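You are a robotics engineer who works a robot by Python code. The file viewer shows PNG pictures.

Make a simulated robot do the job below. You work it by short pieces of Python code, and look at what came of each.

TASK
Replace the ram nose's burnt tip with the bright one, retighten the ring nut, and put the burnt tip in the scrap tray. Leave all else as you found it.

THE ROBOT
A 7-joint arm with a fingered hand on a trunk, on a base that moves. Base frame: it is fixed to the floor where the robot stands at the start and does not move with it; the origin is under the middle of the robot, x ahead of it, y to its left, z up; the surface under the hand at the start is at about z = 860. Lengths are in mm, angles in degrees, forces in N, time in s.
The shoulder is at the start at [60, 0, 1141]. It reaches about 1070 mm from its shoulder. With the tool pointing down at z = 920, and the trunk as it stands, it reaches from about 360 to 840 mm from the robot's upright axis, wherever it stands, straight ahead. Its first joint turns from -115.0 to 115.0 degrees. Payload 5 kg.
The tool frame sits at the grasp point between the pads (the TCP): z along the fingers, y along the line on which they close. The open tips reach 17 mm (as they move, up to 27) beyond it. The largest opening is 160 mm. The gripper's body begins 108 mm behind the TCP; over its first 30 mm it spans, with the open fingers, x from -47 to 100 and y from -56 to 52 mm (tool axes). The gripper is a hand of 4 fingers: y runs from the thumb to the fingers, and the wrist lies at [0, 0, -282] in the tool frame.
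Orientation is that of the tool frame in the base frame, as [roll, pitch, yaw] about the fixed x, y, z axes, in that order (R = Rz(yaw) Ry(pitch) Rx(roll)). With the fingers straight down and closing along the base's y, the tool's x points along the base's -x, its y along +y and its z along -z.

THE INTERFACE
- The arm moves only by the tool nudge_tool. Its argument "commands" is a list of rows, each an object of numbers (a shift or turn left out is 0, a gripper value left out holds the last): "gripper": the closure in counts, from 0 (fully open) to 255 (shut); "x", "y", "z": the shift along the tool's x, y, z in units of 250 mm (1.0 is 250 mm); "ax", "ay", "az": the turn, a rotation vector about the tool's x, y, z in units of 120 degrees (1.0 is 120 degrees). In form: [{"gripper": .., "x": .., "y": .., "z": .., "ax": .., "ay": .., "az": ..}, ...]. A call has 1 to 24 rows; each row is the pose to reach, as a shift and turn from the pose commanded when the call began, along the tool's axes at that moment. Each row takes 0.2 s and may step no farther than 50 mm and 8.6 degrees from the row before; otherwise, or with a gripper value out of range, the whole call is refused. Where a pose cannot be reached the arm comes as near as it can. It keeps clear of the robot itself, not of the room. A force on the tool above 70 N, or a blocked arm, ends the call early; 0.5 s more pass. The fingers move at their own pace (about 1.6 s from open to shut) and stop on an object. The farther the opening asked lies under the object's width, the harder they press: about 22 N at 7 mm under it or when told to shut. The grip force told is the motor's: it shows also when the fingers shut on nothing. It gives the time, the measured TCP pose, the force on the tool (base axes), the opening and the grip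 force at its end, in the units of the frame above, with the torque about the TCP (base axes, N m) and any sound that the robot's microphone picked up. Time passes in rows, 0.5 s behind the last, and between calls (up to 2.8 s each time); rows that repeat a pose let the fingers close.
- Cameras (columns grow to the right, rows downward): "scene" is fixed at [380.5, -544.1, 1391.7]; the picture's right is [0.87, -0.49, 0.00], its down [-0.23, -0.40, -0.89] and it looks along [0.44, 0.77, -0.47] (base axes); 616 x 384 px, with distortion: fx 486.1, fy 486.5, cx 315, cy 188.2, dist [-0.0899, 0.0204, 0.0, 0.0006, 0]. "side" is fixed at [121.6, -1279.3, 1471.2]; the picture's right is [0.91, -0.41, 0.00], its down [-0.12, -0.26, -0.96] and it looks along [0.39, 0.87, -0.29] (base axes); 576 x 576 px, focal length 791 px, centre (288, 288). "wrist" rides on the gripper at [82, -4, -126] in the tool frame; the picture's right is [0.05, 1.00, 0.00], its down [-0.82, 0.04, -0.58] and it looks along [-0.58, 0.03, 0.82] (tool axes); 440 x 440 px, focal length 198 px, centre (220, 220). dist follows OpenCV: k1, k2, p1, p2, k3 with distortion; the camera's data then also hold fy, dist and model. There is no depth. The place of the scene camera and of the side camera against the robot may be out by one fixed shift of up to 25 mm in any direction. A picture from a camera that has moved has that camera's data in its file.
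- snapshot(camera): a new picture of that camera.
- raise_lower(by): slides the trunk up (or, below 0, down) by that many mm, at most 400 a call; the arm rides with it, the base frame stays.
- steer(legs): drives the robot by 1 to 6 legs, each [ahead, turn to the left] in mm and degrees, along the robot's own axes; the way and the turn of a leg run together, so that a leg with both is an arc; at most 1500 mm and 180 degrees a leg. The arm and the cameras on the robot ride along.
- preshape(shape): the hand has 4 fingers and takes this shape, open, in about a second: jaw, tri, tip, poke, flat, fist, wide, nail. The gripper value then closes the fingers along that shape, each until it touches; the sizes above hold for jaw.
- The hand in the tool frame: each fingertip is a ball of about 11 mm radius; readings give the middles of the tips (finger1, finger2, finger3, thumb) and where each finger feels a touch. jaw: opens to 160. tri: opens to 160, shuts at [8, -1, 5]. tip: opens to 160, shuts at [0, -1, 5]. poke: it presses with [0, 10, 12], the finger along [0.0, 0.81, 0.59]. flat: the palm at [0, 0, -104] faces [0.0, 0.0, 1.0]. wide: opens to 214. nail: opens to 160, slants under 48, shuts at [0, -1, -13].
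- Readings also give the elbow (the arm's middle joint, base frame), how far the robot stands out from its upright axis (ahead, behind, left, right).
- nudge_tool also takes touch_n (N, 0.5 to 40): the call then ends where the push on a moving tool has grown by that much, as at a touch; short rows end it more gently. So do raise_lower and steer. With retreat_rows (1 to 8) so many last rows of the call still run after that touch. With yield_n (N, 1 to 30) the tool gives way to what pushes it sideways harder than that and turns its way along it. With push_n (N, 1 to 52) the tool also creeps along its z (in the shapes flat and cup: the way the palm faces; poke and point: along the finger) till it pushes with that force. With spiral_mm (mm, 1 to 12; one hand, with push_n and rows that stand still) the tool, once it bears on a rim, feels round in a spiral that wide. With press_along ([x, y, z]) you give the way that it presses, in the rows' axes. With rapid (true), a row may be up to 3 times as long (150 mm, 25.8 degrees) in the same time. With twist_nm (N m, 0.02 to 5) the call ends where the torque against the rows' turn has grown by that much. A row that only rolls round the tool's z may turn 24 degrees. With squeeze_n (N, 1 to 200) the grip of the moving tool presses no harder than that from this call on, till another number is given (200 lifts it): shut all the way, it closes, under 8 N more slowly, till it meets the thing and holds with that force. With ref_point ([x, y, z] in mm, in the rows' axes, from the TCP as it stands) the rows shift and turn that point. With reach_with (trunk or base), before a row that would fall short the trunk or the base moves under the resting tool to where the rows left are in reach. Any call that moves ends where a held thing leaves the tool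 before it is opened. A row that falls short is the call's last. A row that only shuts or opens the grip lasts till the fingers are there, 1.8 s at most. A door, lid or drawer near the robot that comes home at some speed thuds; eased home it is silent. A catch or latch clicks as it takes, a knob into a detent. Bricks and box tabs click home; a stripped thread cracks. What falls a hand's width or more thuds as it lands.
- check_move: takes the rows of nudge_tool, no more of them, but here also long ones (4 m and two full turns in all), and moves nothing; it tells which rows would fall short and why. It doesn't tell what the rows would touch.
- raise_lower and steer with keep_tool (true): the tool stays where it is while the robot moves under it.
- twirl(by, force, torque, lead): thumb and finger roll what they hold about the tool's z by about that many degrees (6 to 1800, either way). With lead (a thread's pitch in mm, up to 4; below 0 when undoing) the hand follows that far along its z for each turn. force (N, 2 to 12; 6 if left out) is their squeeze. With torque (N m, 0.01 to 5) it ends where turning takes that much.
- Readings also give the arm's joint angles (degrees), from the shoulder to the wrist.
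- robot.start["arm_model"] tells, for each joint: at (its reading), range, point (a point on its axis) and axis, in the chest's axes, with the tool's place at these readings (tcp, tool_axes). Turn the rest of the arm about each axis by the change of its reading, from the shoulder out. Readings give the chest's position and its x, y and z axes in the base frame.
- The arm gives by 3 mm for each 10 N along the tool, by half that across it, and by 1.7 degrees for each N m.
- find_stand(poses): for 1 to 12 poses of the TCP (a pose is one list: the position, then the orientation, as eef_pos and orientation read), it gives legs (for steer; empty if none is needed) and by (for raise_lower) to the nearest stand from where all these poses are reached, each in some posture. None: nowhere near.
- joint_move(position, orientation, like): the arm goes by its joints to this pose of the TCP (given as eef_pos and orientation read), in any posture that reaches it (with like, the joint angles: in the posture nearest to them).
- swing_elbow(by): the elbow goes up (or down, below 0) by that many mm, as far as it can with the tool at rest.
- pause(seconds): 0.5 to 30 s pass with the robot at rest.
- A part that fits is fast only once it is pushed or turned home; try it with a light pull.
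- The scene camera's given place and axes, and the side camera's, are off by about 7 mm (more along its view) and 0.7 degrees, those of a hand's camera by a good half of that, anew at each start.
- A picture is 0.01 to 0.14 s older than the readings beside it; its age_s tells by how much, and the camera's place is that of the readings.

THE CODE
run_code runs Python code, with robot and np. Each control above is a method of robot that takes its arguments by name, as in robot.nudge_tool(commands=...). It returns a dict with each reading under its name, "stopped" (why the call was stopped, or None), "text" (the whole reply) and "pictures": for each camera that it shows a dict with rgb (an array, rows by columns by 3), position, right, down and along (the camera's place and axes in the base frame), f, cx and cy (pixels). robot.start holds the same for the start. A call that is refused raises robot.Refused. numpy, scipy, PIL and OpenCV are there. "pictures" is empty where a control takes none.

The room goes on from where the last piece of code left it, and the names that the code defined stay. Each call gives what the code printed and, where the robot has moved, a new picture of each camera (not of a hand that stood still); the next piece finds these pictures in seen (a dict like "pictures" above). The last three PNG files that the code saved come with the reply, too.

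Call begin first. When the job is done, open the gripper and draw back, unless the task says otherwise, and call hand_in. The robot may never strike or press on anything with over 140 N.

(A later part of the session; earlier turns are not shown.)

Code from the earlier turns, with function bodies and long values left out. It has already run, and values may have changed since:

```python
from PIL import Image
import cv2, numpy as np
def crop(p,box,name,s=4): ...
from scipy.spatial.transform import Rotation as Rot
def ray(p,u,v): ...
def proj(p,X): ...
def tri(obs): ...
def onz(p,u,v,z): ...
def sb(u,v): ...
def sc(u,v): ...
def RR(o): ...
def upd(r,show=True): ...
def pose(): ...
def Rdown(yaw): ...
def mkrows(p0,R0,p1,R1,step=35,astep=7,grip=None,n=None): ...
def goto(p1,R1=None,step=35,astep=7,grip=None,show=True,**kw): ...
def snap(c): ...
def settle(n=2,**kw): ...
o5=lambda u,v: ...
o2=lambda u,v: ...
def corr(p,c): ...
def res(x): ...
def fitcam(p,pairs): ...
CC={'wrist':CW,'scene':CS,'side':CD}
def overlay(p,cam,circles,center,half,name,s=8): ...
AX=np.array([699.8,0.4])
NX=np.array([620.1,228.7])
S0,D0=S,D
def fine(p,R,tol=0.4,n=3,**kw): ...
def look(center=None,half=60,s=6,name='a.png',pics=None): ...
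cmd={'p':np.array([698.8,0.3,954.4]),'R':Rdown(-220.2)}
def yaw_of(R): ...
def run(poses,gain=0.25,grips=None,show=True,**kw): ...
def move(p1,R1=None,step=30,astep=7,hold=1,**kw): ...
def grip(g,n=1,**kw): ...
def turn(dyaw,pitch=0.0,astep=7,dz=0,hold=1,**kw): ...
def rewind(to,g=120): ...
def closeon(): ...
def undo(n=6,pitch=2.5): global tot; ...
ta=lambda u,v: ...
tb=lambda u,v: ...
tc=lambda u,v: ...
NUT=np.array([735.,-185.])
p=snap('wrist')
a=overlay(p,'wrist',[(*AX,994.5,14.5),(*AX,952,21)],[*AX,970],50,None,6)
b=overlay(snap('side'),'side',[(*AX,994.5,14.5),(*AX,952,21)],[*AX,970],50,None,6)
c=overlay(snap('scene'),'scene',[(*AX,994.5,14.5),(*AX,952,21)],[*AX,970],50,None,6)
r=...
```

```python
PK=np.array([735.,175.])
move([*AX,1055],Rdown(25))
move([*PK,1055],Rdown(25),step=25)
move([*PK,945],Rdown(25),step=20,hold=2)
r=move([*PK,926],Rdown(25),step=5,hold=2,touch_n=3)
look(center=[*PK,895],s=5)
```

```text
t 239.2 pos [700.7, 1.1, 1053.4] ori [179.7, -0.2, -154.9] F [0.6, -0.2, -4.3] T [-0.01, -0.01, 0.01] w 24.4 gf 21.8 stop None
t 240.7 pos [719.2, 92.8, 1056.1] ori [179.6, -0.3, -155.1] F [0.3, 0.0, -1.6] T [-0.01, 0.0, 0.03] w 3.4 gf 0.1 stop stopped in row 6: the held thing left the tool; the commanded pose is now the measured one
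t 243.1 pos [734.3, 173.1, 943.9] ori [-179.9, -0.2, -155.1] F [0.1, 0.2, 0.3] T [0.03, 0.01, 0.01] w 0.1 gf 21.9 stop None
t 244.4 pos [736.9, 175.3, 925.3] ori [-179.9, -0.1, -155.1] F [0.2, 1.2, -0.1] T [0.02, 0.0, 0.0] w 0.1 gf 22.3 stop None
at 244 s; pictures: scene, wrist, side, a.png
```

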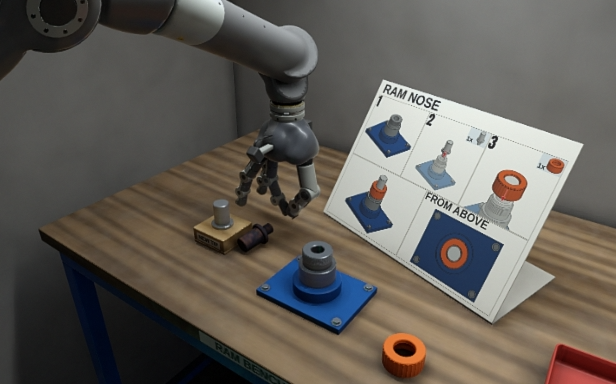

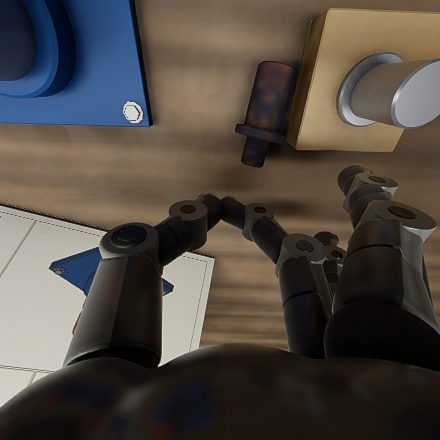

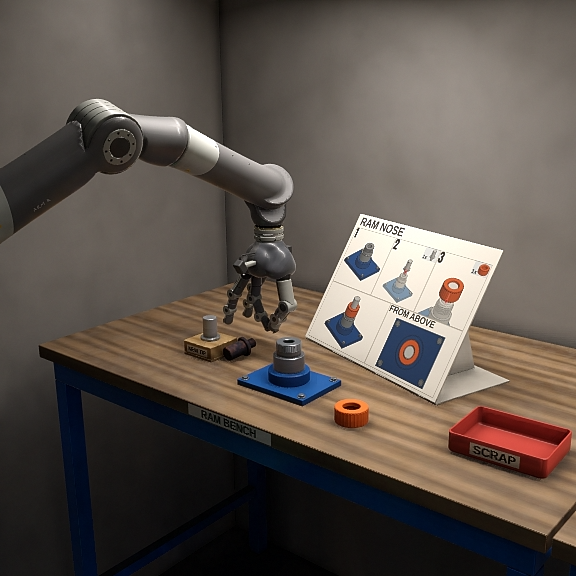

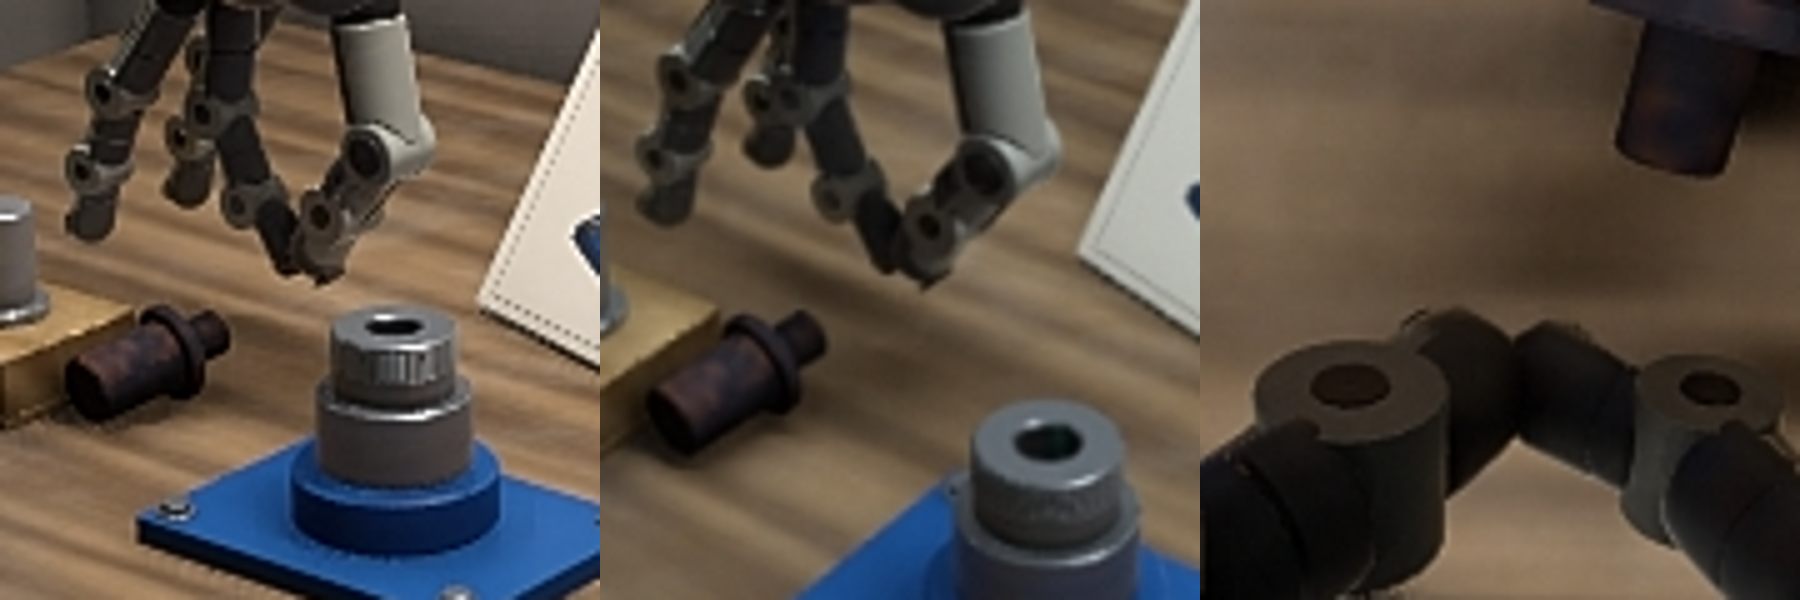

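```python
def chk(r):
    if r['stopped']: raise Exception('stopped: '+r['stopped'])
    return r
chk(move([*PK,1000],Rdown(25),step=20))
r=upd(robot.preshape(shape='tri'))
chk(move([650,200,1020],Rdown(25),step=25,hold=2))
w1=snap('wrist');s1=snap('scene');d1=snap('side')
a=np.hstack([overlay(S0,'scene',[],[*NX,890],50,None,6),overlay(s1,'scene',[],[*NX,890],50,None,6)])
b=np.hstack([overlay(D0,'side',[],[*NX,890],50,None,6),overlay(d1,'side',[],[*NX,890],50,None,6)])
Image.fromarray(np.vstack([a,b])).save('a.png')
overlay(w1,'wrist',[(*NX,938.8,15),(*NX,896,21)],[635,200,890],80,'b.png',6);
```

```text
t 245.7 pos [736.5, 174.9, 999.2] ori [-179.9, -0.1, -155.1] F [-0.3, 1.2, -0.3] T [0.0, 0.01, 0.01] w 0.1 gf 21.9 stop None
t 246.6 pos [736.3, 174.9, 999.3] ori [-179.9, -0.1, -155.1] F [0.2, -0.2, -0.1] T [0.0, -0.01, 0.01] w 159.8 gf 0.0 stop None
t 248.0 pos [651.6, 199.0, 1019.3] ori [-179.8, -0.1, -155.1] F [0.1, -0.7, -0.5] T [-0.03, 0.03, -0.01] w 159.2 gf 0.0 stop None
at 248 s; pictures: scene, wrist, side, a.png, b.png
```

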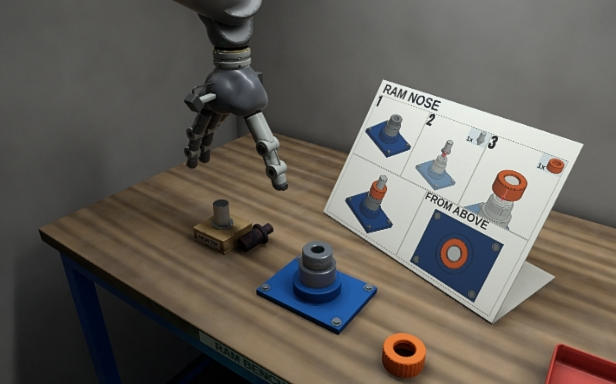

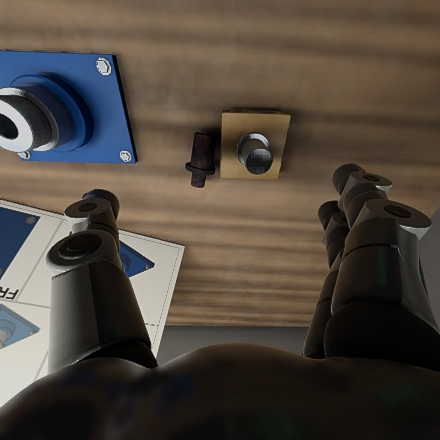

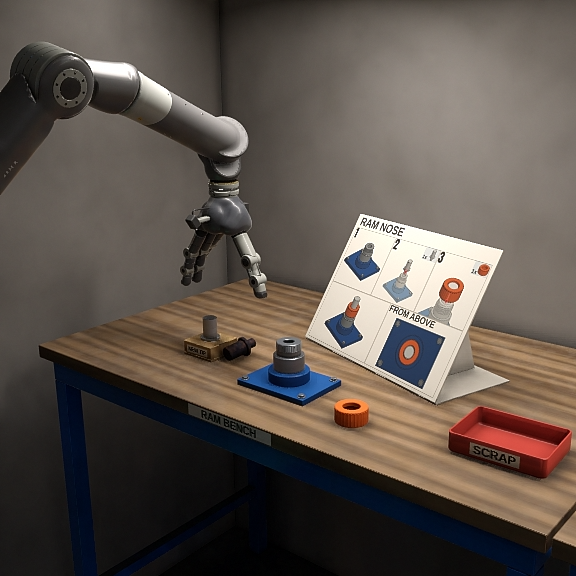

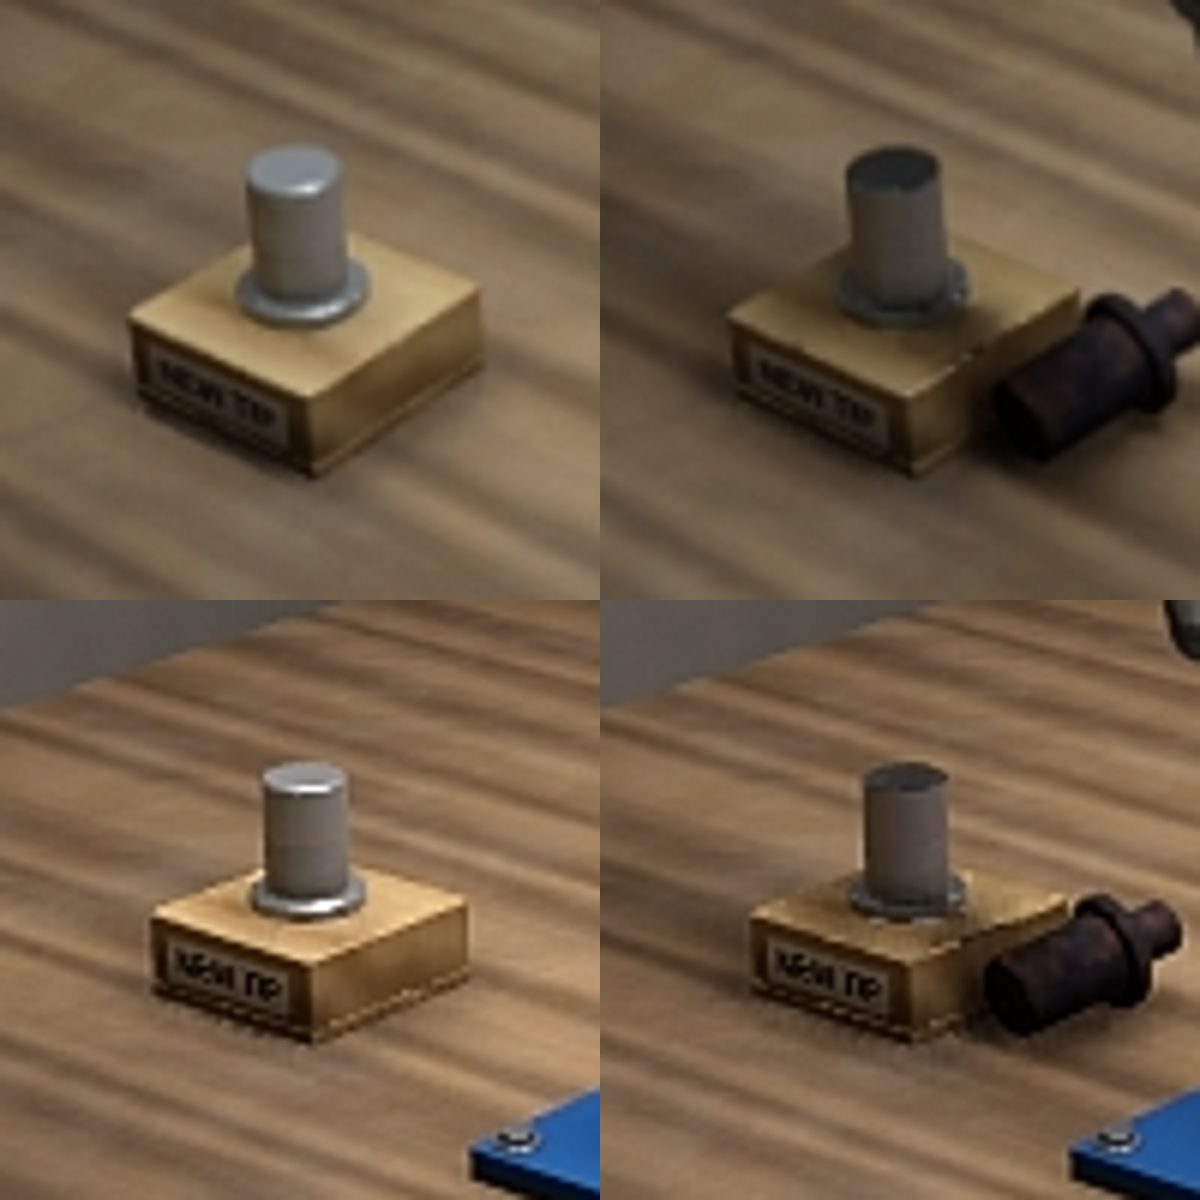

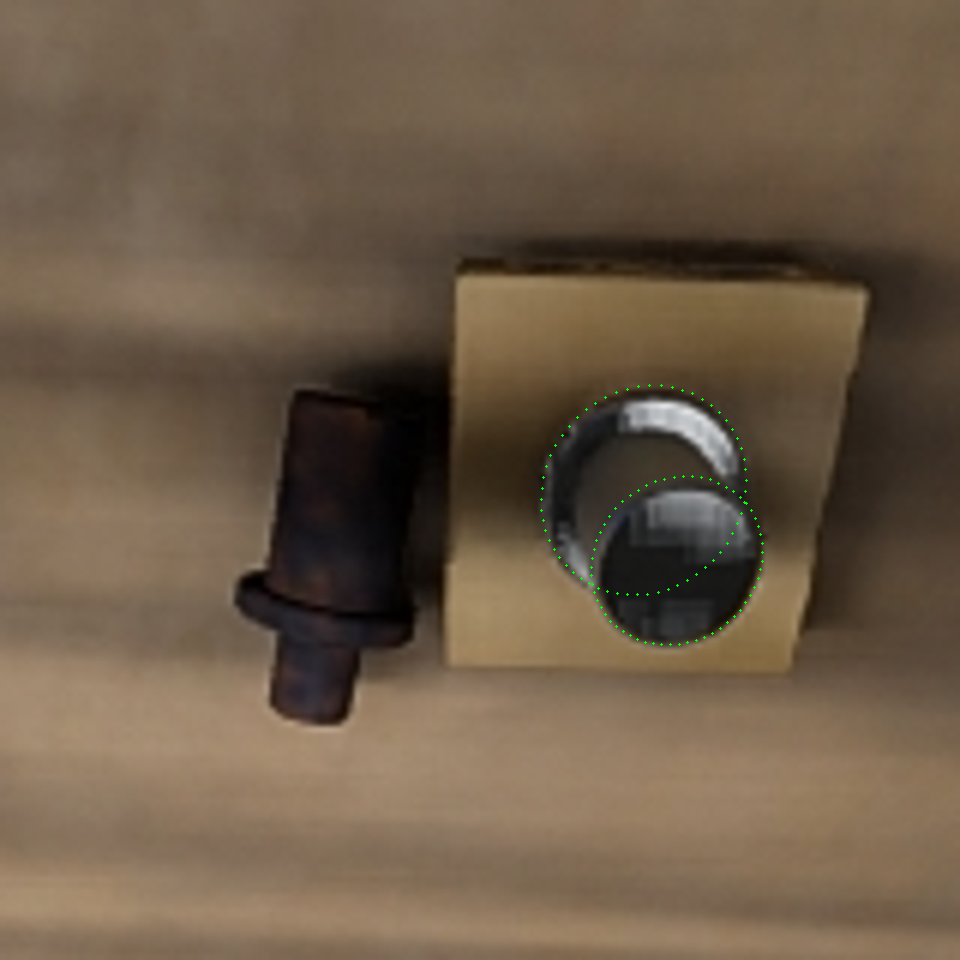

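```python
NX2=np.array([620.0,229.2])
ux=Rdown(25).apply([1,0,0])[:2]
G=NX2-10*ux
grip(155,2)
chk(move([*G,975],Rdown(25),step=20,hold=2))
w2=snap('wrist')
overlay(w2,'wrist',[(*NX2,938.8,15),(*NX2,896,21)],[*NX2,920],60,'b.png',6)
chk(move([*G,925],Rdown(25),step=6,hold=2,touch_n=4))
look(center=[*NX2,915],s=5)
```

```text
t 250.8 pos [651.4, 199.0, 1019.4] ori [-179.9, -0.2, -155.1] F [0.3, -0.4, -1.2] T [0.01, -0.01, -0.03] w 61.6 gf 0.0 stop None
t 252.0 pos [628.1, 233.8, 974.5] ori [-179.8, -0.2, -155.1] F [-0.8, 0.5, -0.4] T [-0.02, 0.01, 0.01] w 62.1 gf 0.1 stop None
t 254.5 pos [628.1, 233.9, 925.8] ori [179.9, 0.2, -155.0] F [-0.1, -0.2, 0.4] T [0.03, 0.0, 0.01] w 62.1 gf 0.1 stop None
at 255 s; pictures: scene, wrist, side, b.png, a.png
```

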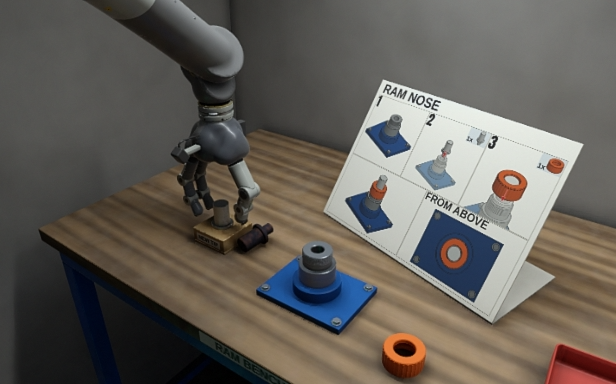

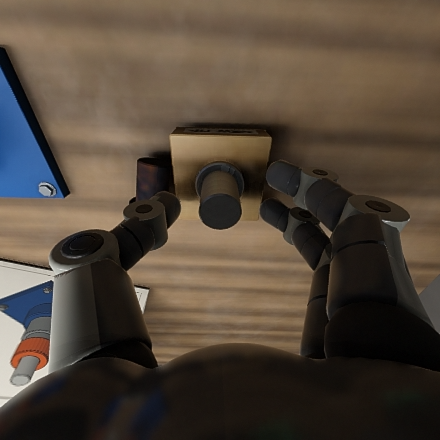

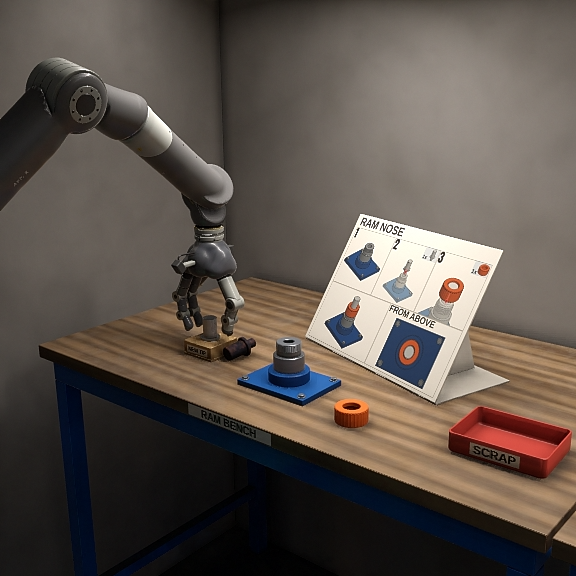

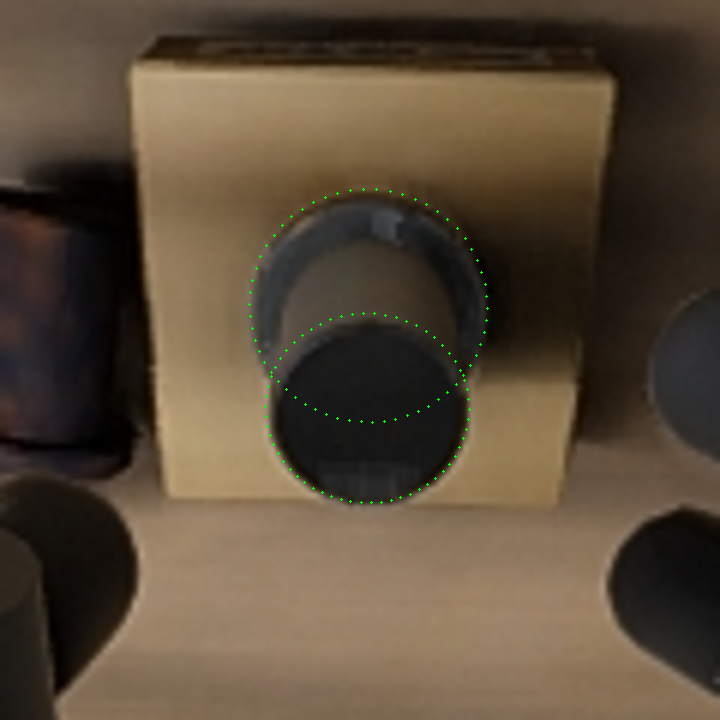

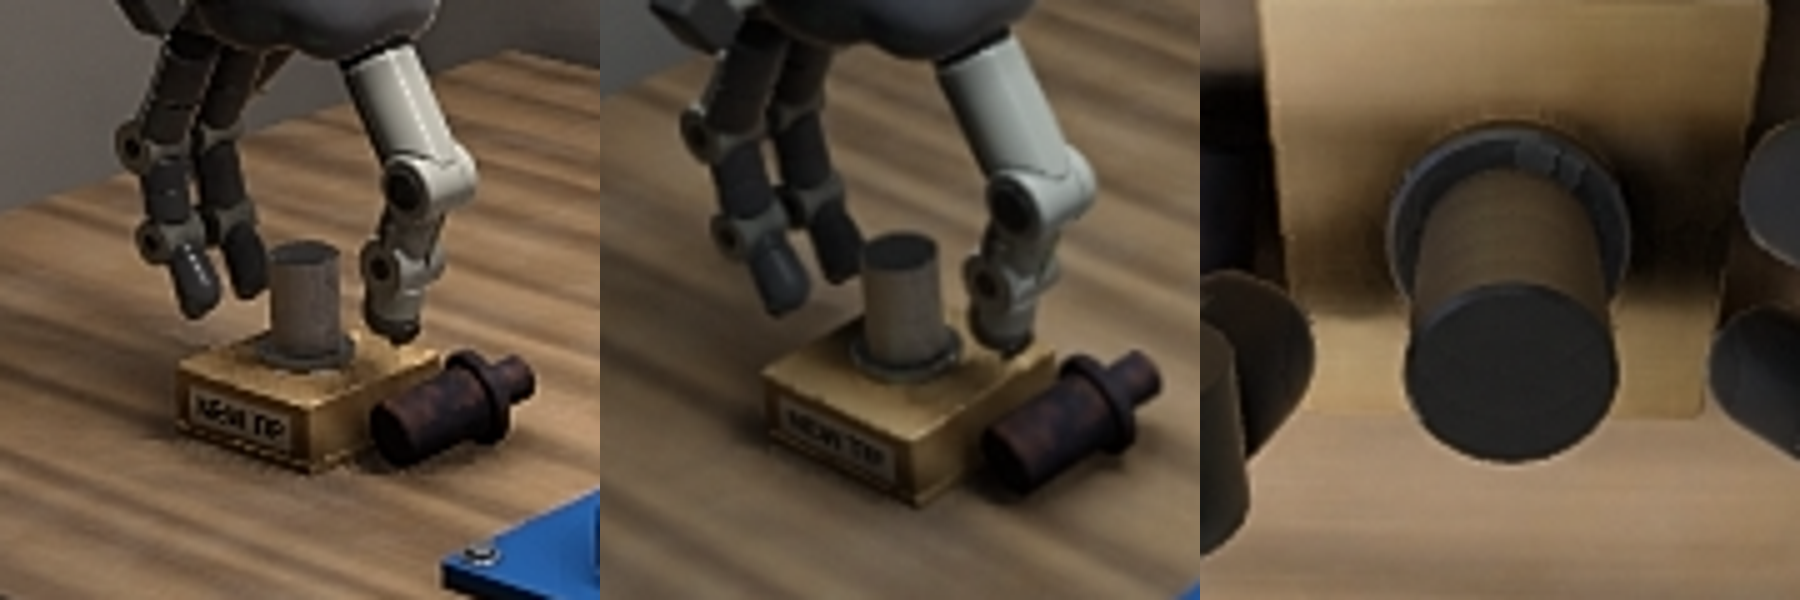

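```python
grip(190,2)
closeon()
g0=snap('wrist')
r=chk(move([*G,933],Rdown(25),step=2,hold=3,gain=0));print(r.get('mean force'),r['touch'],r['fingertips'])
g1=snap('wrist')
r=upd(robot.pause(seconds=12));print(r.get('mean force'),r.get('touch'),r['fingertips'])
g2=snap('wrist')
def hand(ps,name='b.png',box=(160,140,300,260),s=4):
    Image.fromarray(np.hstack([np.array(Image.fromarray(p['rgb']).crop(box).resize(((box[2]-box[0])*s,(box[3]-box[1])*s),Image.BICUBIC)) for p in ps])).save(name)
hand([g0,g1,g2])
look(center=[*NX2,915],s=5)
```

```text
t 256.0 pos [628.0, 234.0, 925.9] ori [179.8, 0.3, -155.0] F [0.6, 0.2, -0.1] T [0.03, 0.0, -0.01] w 39.3 gf 0.1 stop None
t 257.7 pos [628.0, 234.2, 925.7] ori [179.8, 0.2, -155.0] F [-0.2, -0.4, -0.7] T [-0.02, -0.03, -0.01] w 17.6 gf 11.2 stop None
t 259.0 pos [628.4, 233.9, 925.3] ori [179.8, 0.3, -155.0] F [0.6, -0.9, 0.4] T [0.05, 0.03, -0.03] w 15.8 gf 14.9 stop None
t 260.0 pos [628.4, 233.9, 925.3] ori [179.8, 0.3, -155.0] F [0.4, -1.4, 0.5] T [0.04, -0.01, 0.02] w 15.8 gf 15.4 stop None
t 260.9 pos [628.4, 233.9, 925.3] ori [179.8, 0.3, -155.0] F [-0.3, 0.5, 0.3] T [0.04, -0.01, 0.05] w 15.8 gf 15.6 stop None
t 261.6 pos [628.3, 233.9, 925.3] ori [179.8, 0.2, -155.0] F [0.6, 0.5, 0.2] T [0.06, -0.03, -0.01] w 15.7 gf 15.7 stop None
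[0.49, 0.16, 0.28] [[30.3, 8.8, 6.0], [0.6, 19.4, 6.1], [-29.7, 93.5, 3.7], [-0.1, -24.0, 4.2]] [[23.0, 3.8, 6.0], [3.1, 13.5, 6.0], None, [3.8, -14.4, 4.1]]
t 263.1 pos [629.5, 233.6, 933.2] ori [179.8, 0.3, -155.0] F [-0.1, -0.5, -4.0] T [0.03, -0.03, 0.04] w 15.7 gf 22.2 stop None
[-0.4, 0.3, -3.6] [[24.4, 4.1, 6.0], [4.2, 13.7, 6.4], None, [2.9, -13.9, 3.9]] [[30.3, 8.8, 6.0], [0.6, 19.4, 6.1], [-29.7, 93.5, 3.7], [0.0, -22.6, 3.5]]
t 275.1 pos [629.4, 233.5, 933.1] ori [179.8, 0.3, -155.0] F [0.2, 0.8, -3.5] T [0.04, 0.0, -0.01] w 15.5 gf 22.1 stop None
[-0.22, 0.02, -3.43] [[23.7, 4.5, 5.5], [4.1, 13.0, 5.6], None, [3.0, -13.6, 3.8]] [[30.3, 8.8, 6.0], [-0.1, 19.6, 5.7], [-29.7, 93.5, 3.7], [0.0, -22.6, 3.5]]
at 275 s; pictures: scene, wrist, side, b.png, a.png
```

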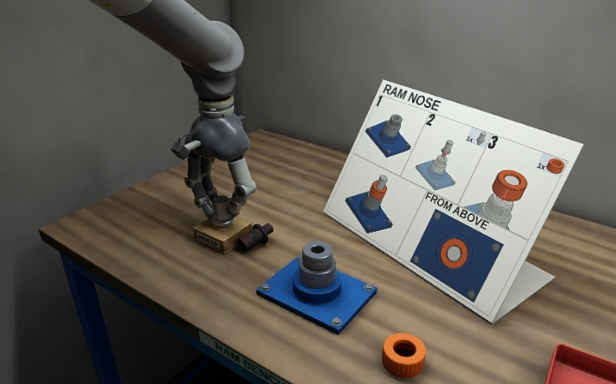

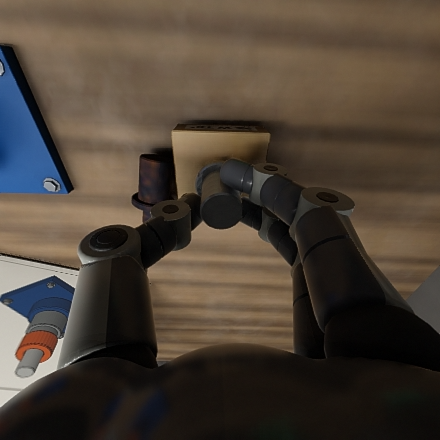

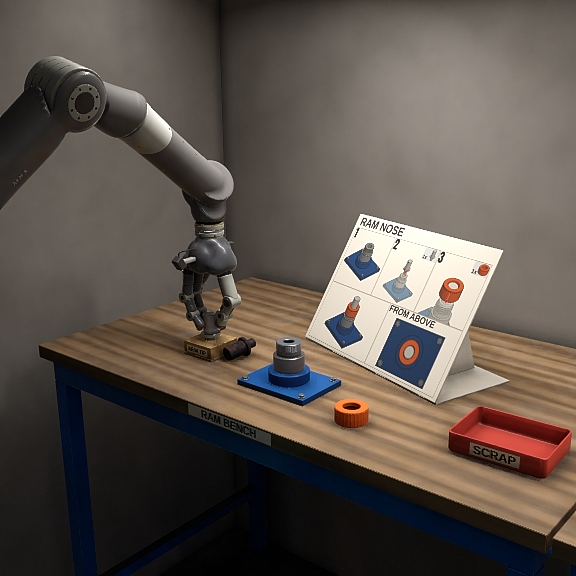

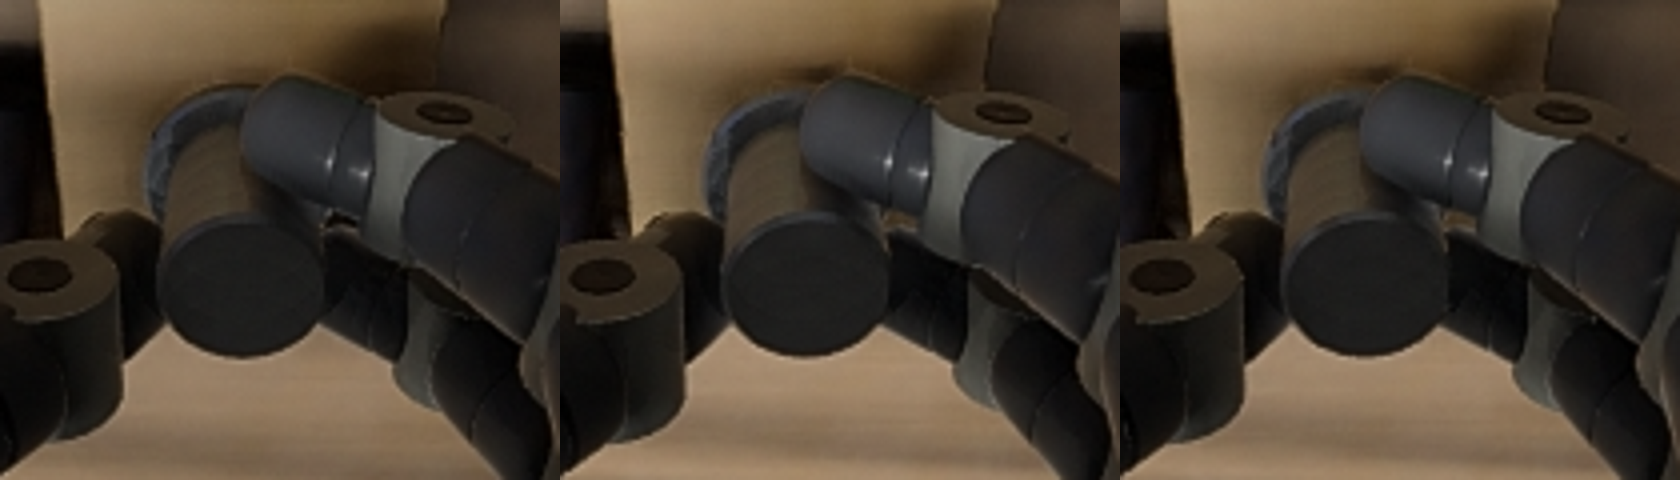

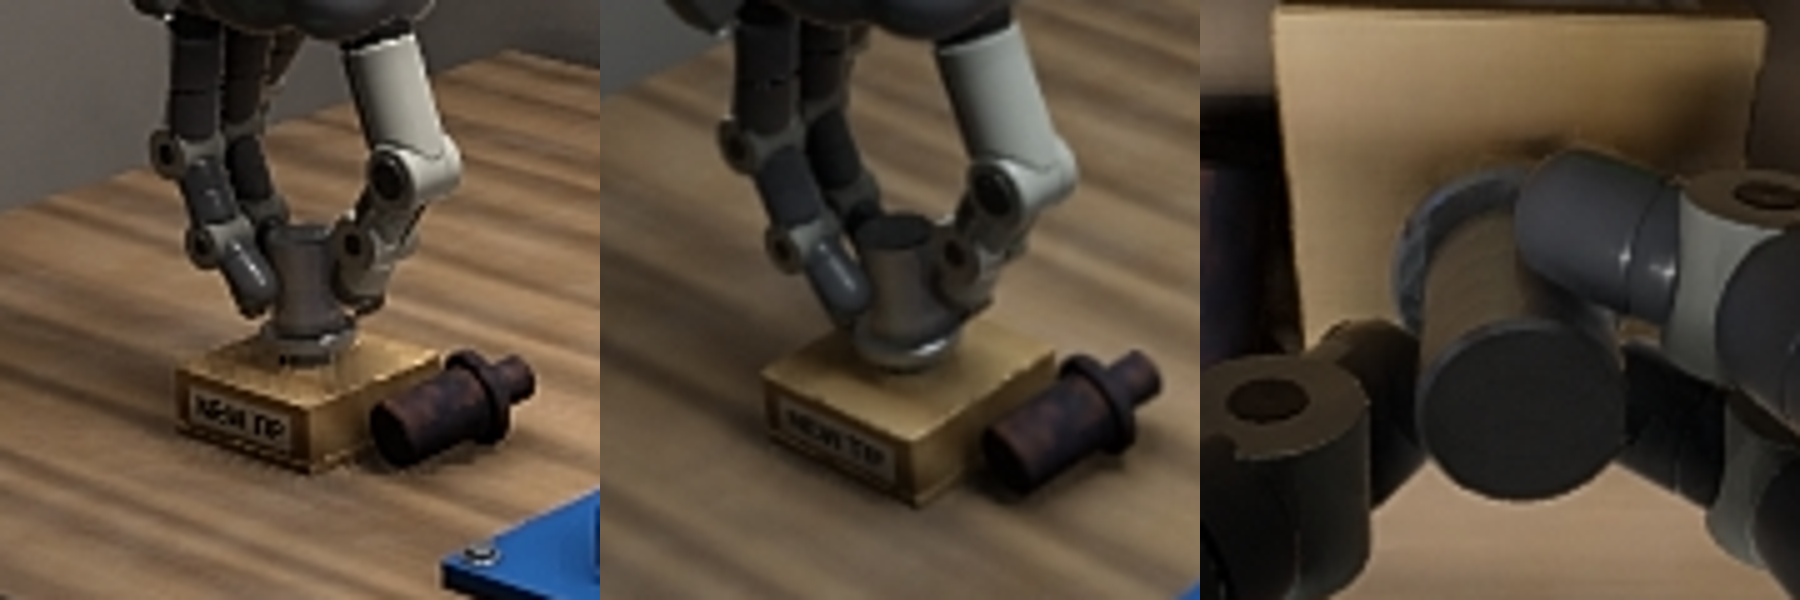

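```python
r=chk(move([*G,965],Rdown(25),step=3,hold=3,gain=0.2,touch_n=5));print(r.get('mean force'),r['touch'])
pw,ps_,pd=snap('wrist'),snap('scene'),snap('side')
def tipcirc(top,axis):
    top=np.array(top,float);axis=np.array(axis,float)/np.linalg.norm(axis)
    return [(top,15),(top-axis*42.5,20.5),(top-axis*47,20.5),(top-axis*69,10)]
def ov2(p,cam,top,axis,half,s):
    q=corr(p,CC[cam]);top=np.array(top,float);axis=np.array(axis,float)/np.linalg.norm(axis)
    c=proj(q,top-axis*35);x0,y0=int(c[0]-half),int(c[1]-half)
    rgb=(255*(p['rgb']/255.)**0.7).astype(np.uint8)
    im=np.array(Image.fromarray(rgb).crop((x0,y0,x0+2*half,y0+2*half)).resize((2*half*s,2*half*s),Image.BICUBIC))
    e1=np.cross(axis,[0,1,0]);e1/=np.linalg.norm(e1);e2=np.cross(axis,e1)
    for c3,rad in tipcirc(top,axis):
        for a in np.radians(np.arange(0,360,10)):
            uv=proj(q,c3+rad*(np.cos(a)*e1+np.sin(a)*e2))
            cv2.circle(im,(int((uv[0]-x0+.5)*s),int((uv[1]-y0+.5)*s)),1,(0,255,0),-1)
    return im
def show3(top,axis,name='a.png'):
    Image.fromarray(np.hstack([ov2(pd,'side',top,axis,25,12),ov2(ps_,'scene',top,axis,25,12),ov2(pw,'wrist',top,axis,50,6)])).save(name)
show3([*NX2,978.5],[0,0,1])
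```

```text
t 278.1 pos [630.5, 233.0, 965.8] ori [179.8, 0.3, -155.0] F [0.0, 0.2, -4.0] T [0.0, -0.02, 0.0] w 15.5 gf 21.8 stop None
[-0.17, 0.06, -3.78] [[24.4, 4.0, 6.3], [3.8, 13.5, 6.3], None, [2.6, -14.3, 3.4]]
at 278 s; pictures: scene, wrist, side, a.png
```

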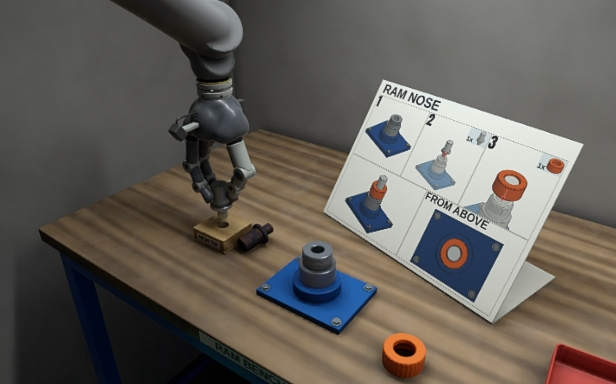

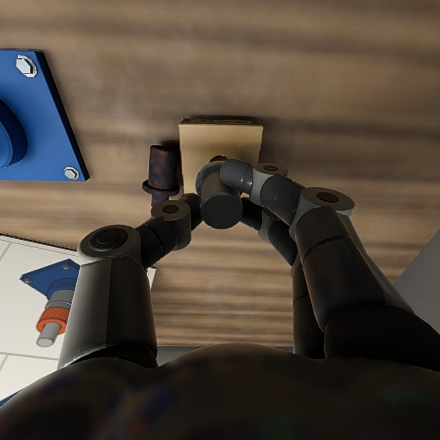

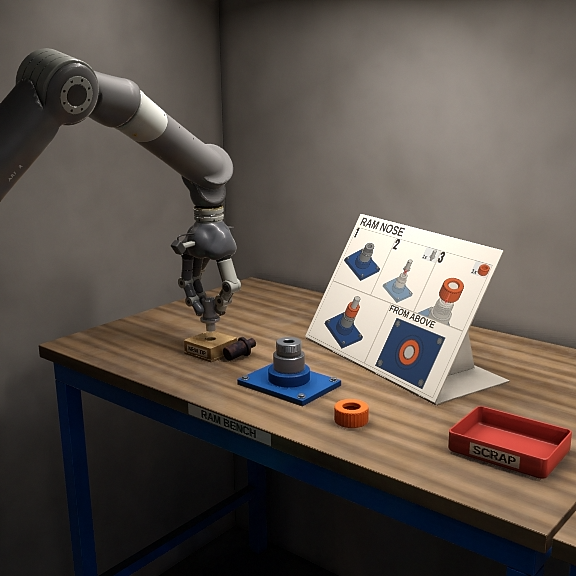

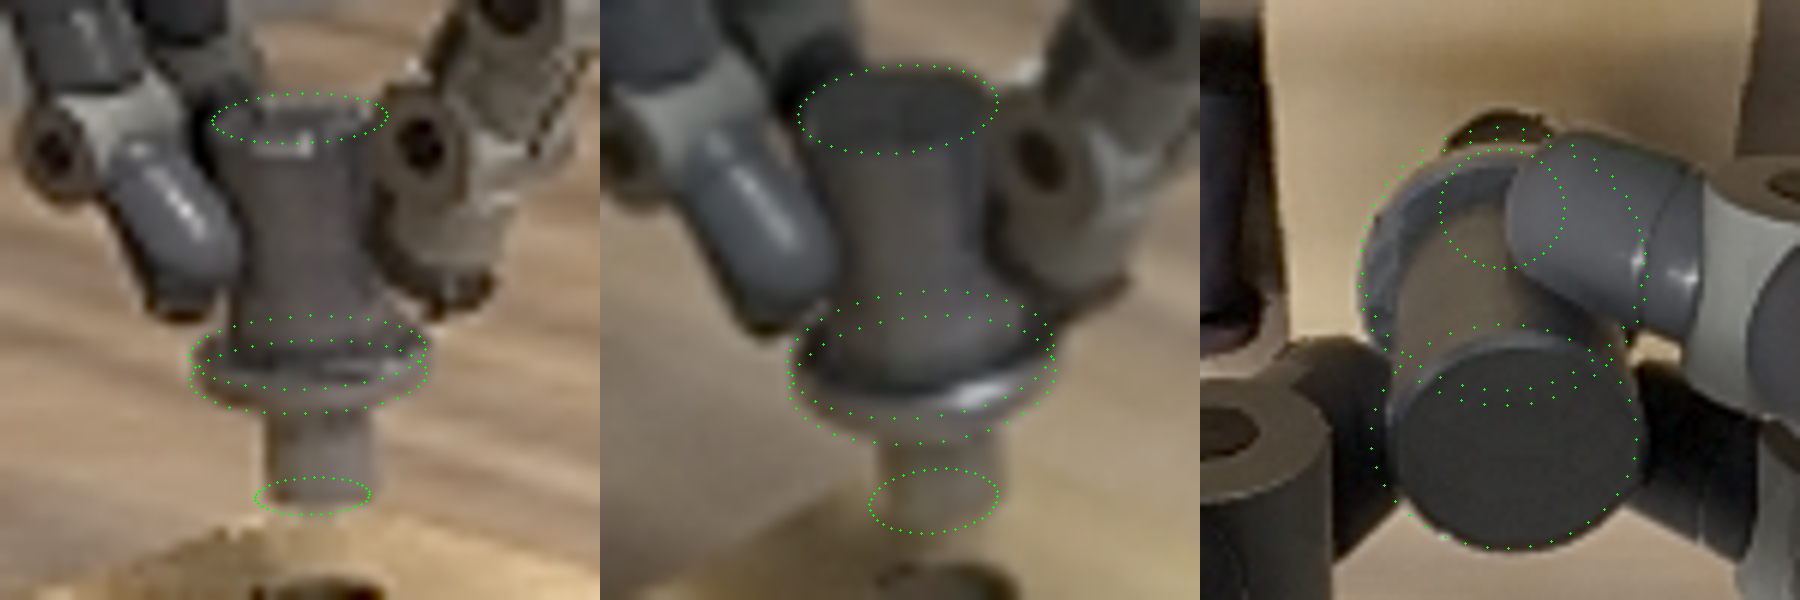

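```python
def smooth(p1,R1=None,vmax=8,hold=2,**kw):
    p0,R0=cmd['p'].copy(),cmd['R'];p1=np.array(p1,float)
    if R1 is None:R1=R0
    rv=(R0.inv()*R1).as_rotvec()
    n=int(np.ceil(max(np.linalg.norm(p1-p0)/vmax,np.degrees(np.linalg.norm(rv))/4)*1.5))
    n=max(n,2)
    ss=[(3*(i/n)**2-2*(i/n)**3) for i in range(1,n+1)]+[1]*hold
    if len(ss)>24:
        k=int(np.ceil(n/(24-hold)))
        for j in range(1,k+1):
            r=smooth(p0+(p1-p0)*j/k,R0*Rot.from_rotvec(rv*j/k),vmax*1.08,hold,**kw)
            if r['stopped']: return r
        return r
    return run([(p0+(p1-p0)*s,R0*Rot.from_rotvec(rv*s)) for s in ss],**kw)
GA=AX-10*ux
r=chk(smooth([672,150,972],Rdown(25)));print(r['touch'])
r=chk(smooth([695,70,990],Rdown(25)));print(r['touch'])
r=chk(smooth([697,60,1015],Rdown(25)));print(r['touch'])
r=chk(smooth([*GA,1015],Rdown(25)));print(r['touch'])
r=chk(smooth([*GA,1008],Rdown(25),vmax=2));print(r['touch'],cmd['p'])
pw,ps_,pd=snap('wrist'),snap('scene'),snap('side')
show3([*AX,1021],[0,0,1])
hand([g2,pw])
```

```text
t 282.2 pos [670.9, 149.6, 972.1] ori [-179.9, -0.1, -155.0] F [-0.4, -1.0, -3.9] T [0.03, -0.03, -0.03] w 16.0 gf 22.2 stop None
[[24.7, 3.6, 6.7], [3.3, 11.7, 6.3], None, [2.7, -14.4, 3.8]]
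t 286.0 pos [696.4, 69.6, 992.1] ori [-179.9, -0.1, -155.0] F [0.4, 0.0, -3.1] T [0.03, -0.03, 0.0] w 16.1 gf 21.7 stop None
[[23.9, 4.0, 5.8], [3.0, 11.1, 5.7], None, [3.4, -14.1, 4.1]]
t 287.5 pos [696.8, 59.2, 1014.9] ori [-179.9, -0.1, -155.0] F [0.3, 0.9, -3.4] T [0.04, -0.02, -0.04] w 16.1 gf 21.6 stop None
[[23.8, 4.5, 6.8], [3.9, 11.8, 6.5], None, [3.1, -14.4, 4.5]]
t 290.2 pos [709.8, 5.9, 1015.0] ori [-179.9, -0.1, -155.0] F [-0.1, -0.5, -3.3] T [-0.01, -0.06, 0.02] w 15.7 gf 21.7 stop None
[[23.2, 4.2, 5.8], [2.7, 11.9, 6.3], None, [2.6, -15.0, 4.3]]
t 291.9 pos [709.3, 5.8, 1007.7] ori [-179.9, -0.1, -155.0] F [0.1, 0.6, -3.1] T [0.02, -0.02, 0.01] w 15.7 gf 22.0 stop None
[[22.3, 3.3, 5.9], [2.3, 11.5, 5.5], None, [3.0, -14.6, 4.6]] [ 709.     4.9 1007.9]
at 292 s; pictures: scene, wrist, side, a.png, b.png
```

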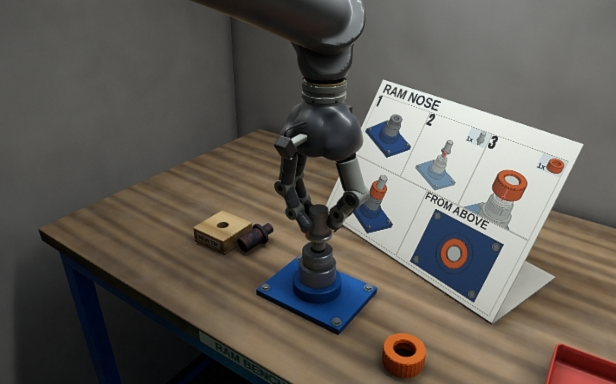

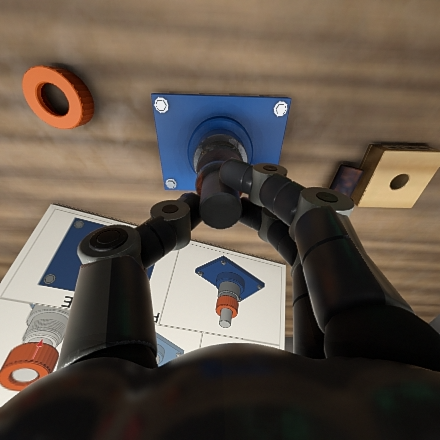

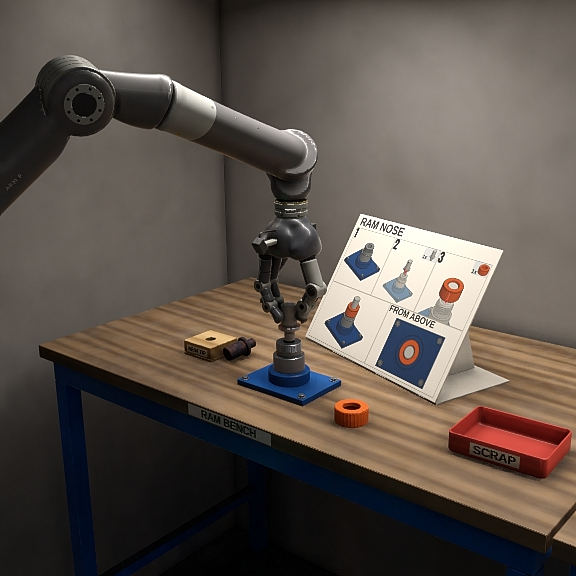

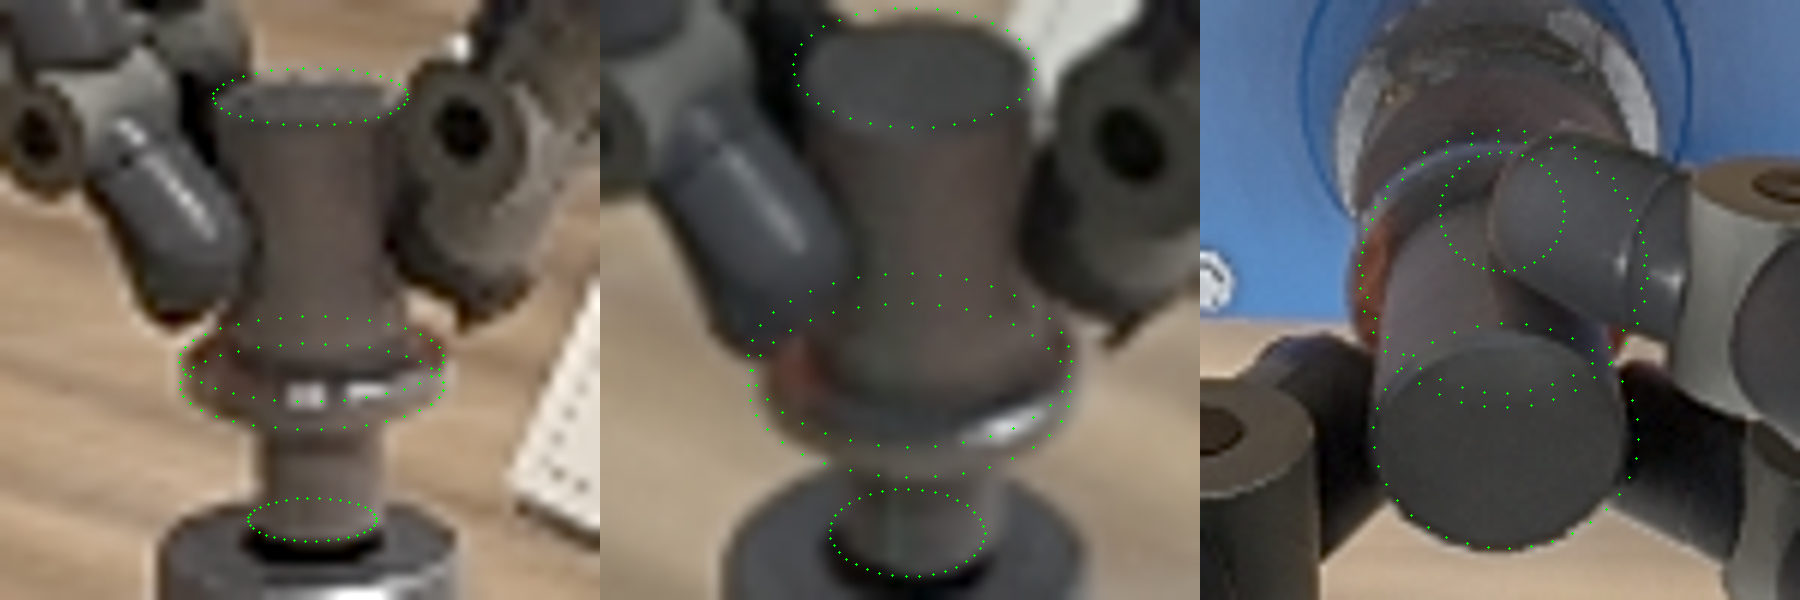

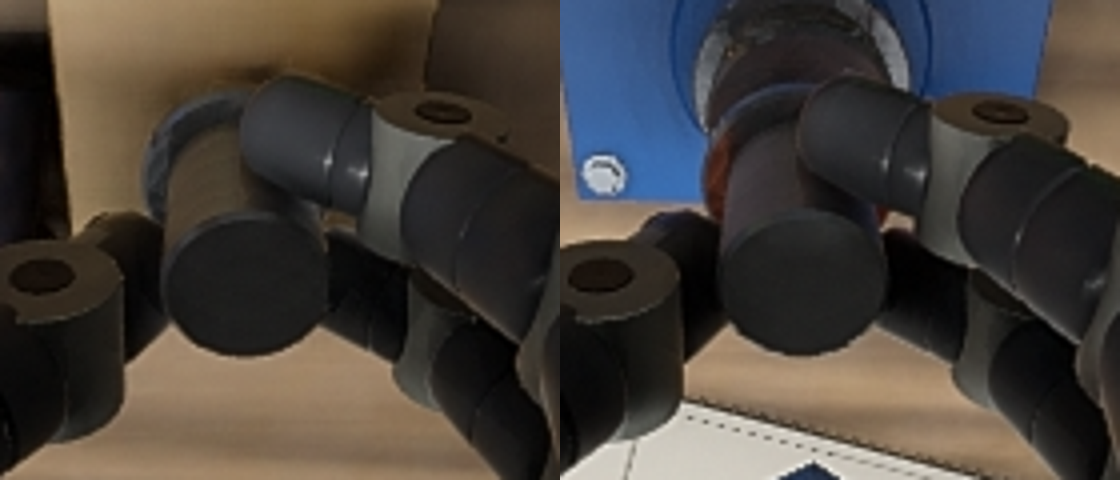

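```python
uy=Rdown(25).apply([0,1,0])
tilt=Rot.from_rotvec(np.radians(1.2)*np.cross([0,0,1],-uy))
Rt=tilt*Rdown(25)
bot=np.array([*AX,952.])+np.array([0.9,-1.3,0])
pT=np.array([*AX,952.])+tilt.apply(cmd['p']-bot);print(pT)
chk(move(pT,Rt,gain=0,hold=2))
pw,ps_,pd=snap('wrist'),snap('scene'),snap('side')
show3([*AX,1020.5],[0,0,1],'b.png')
r=move(pT-[0,0,10],Rt,step=1,gain=0,hold=3,touch_n=4);print(r.get('mean force'),r['touch'])
pw,ps_,pd=snap('wrist'),snap('scene'),snap('side')
show3([*AX,1010.5],[0,0,1])
```

```text
[ 708.6    5.2 1007.9]
t 292.6 pos [707.6, 4.5, 1007.6] ori [178.7, 0.1, -155.0] F [0.4, 0.0, -3.4] T [-0.02, -0.01, 0.02] w 15.7 gf 21.9 stop None
t 295.5 pos [707.9, 5.6, 997.2] ori [178.8, 0.2, -155.0] F [0.7, -1.2, -2.4] T [-0.02, -0.02, 0.02] w 15.7 gf 21.9 stop None
[0.1, -0.73, -3.53] [[23.7, 4.3, 6.5], [2.7, 12.4, 6.4], None, [2.6, -15.0, 3.6]]
at 296 s; pictures: scene, wrist, side, b.png, a.png
```

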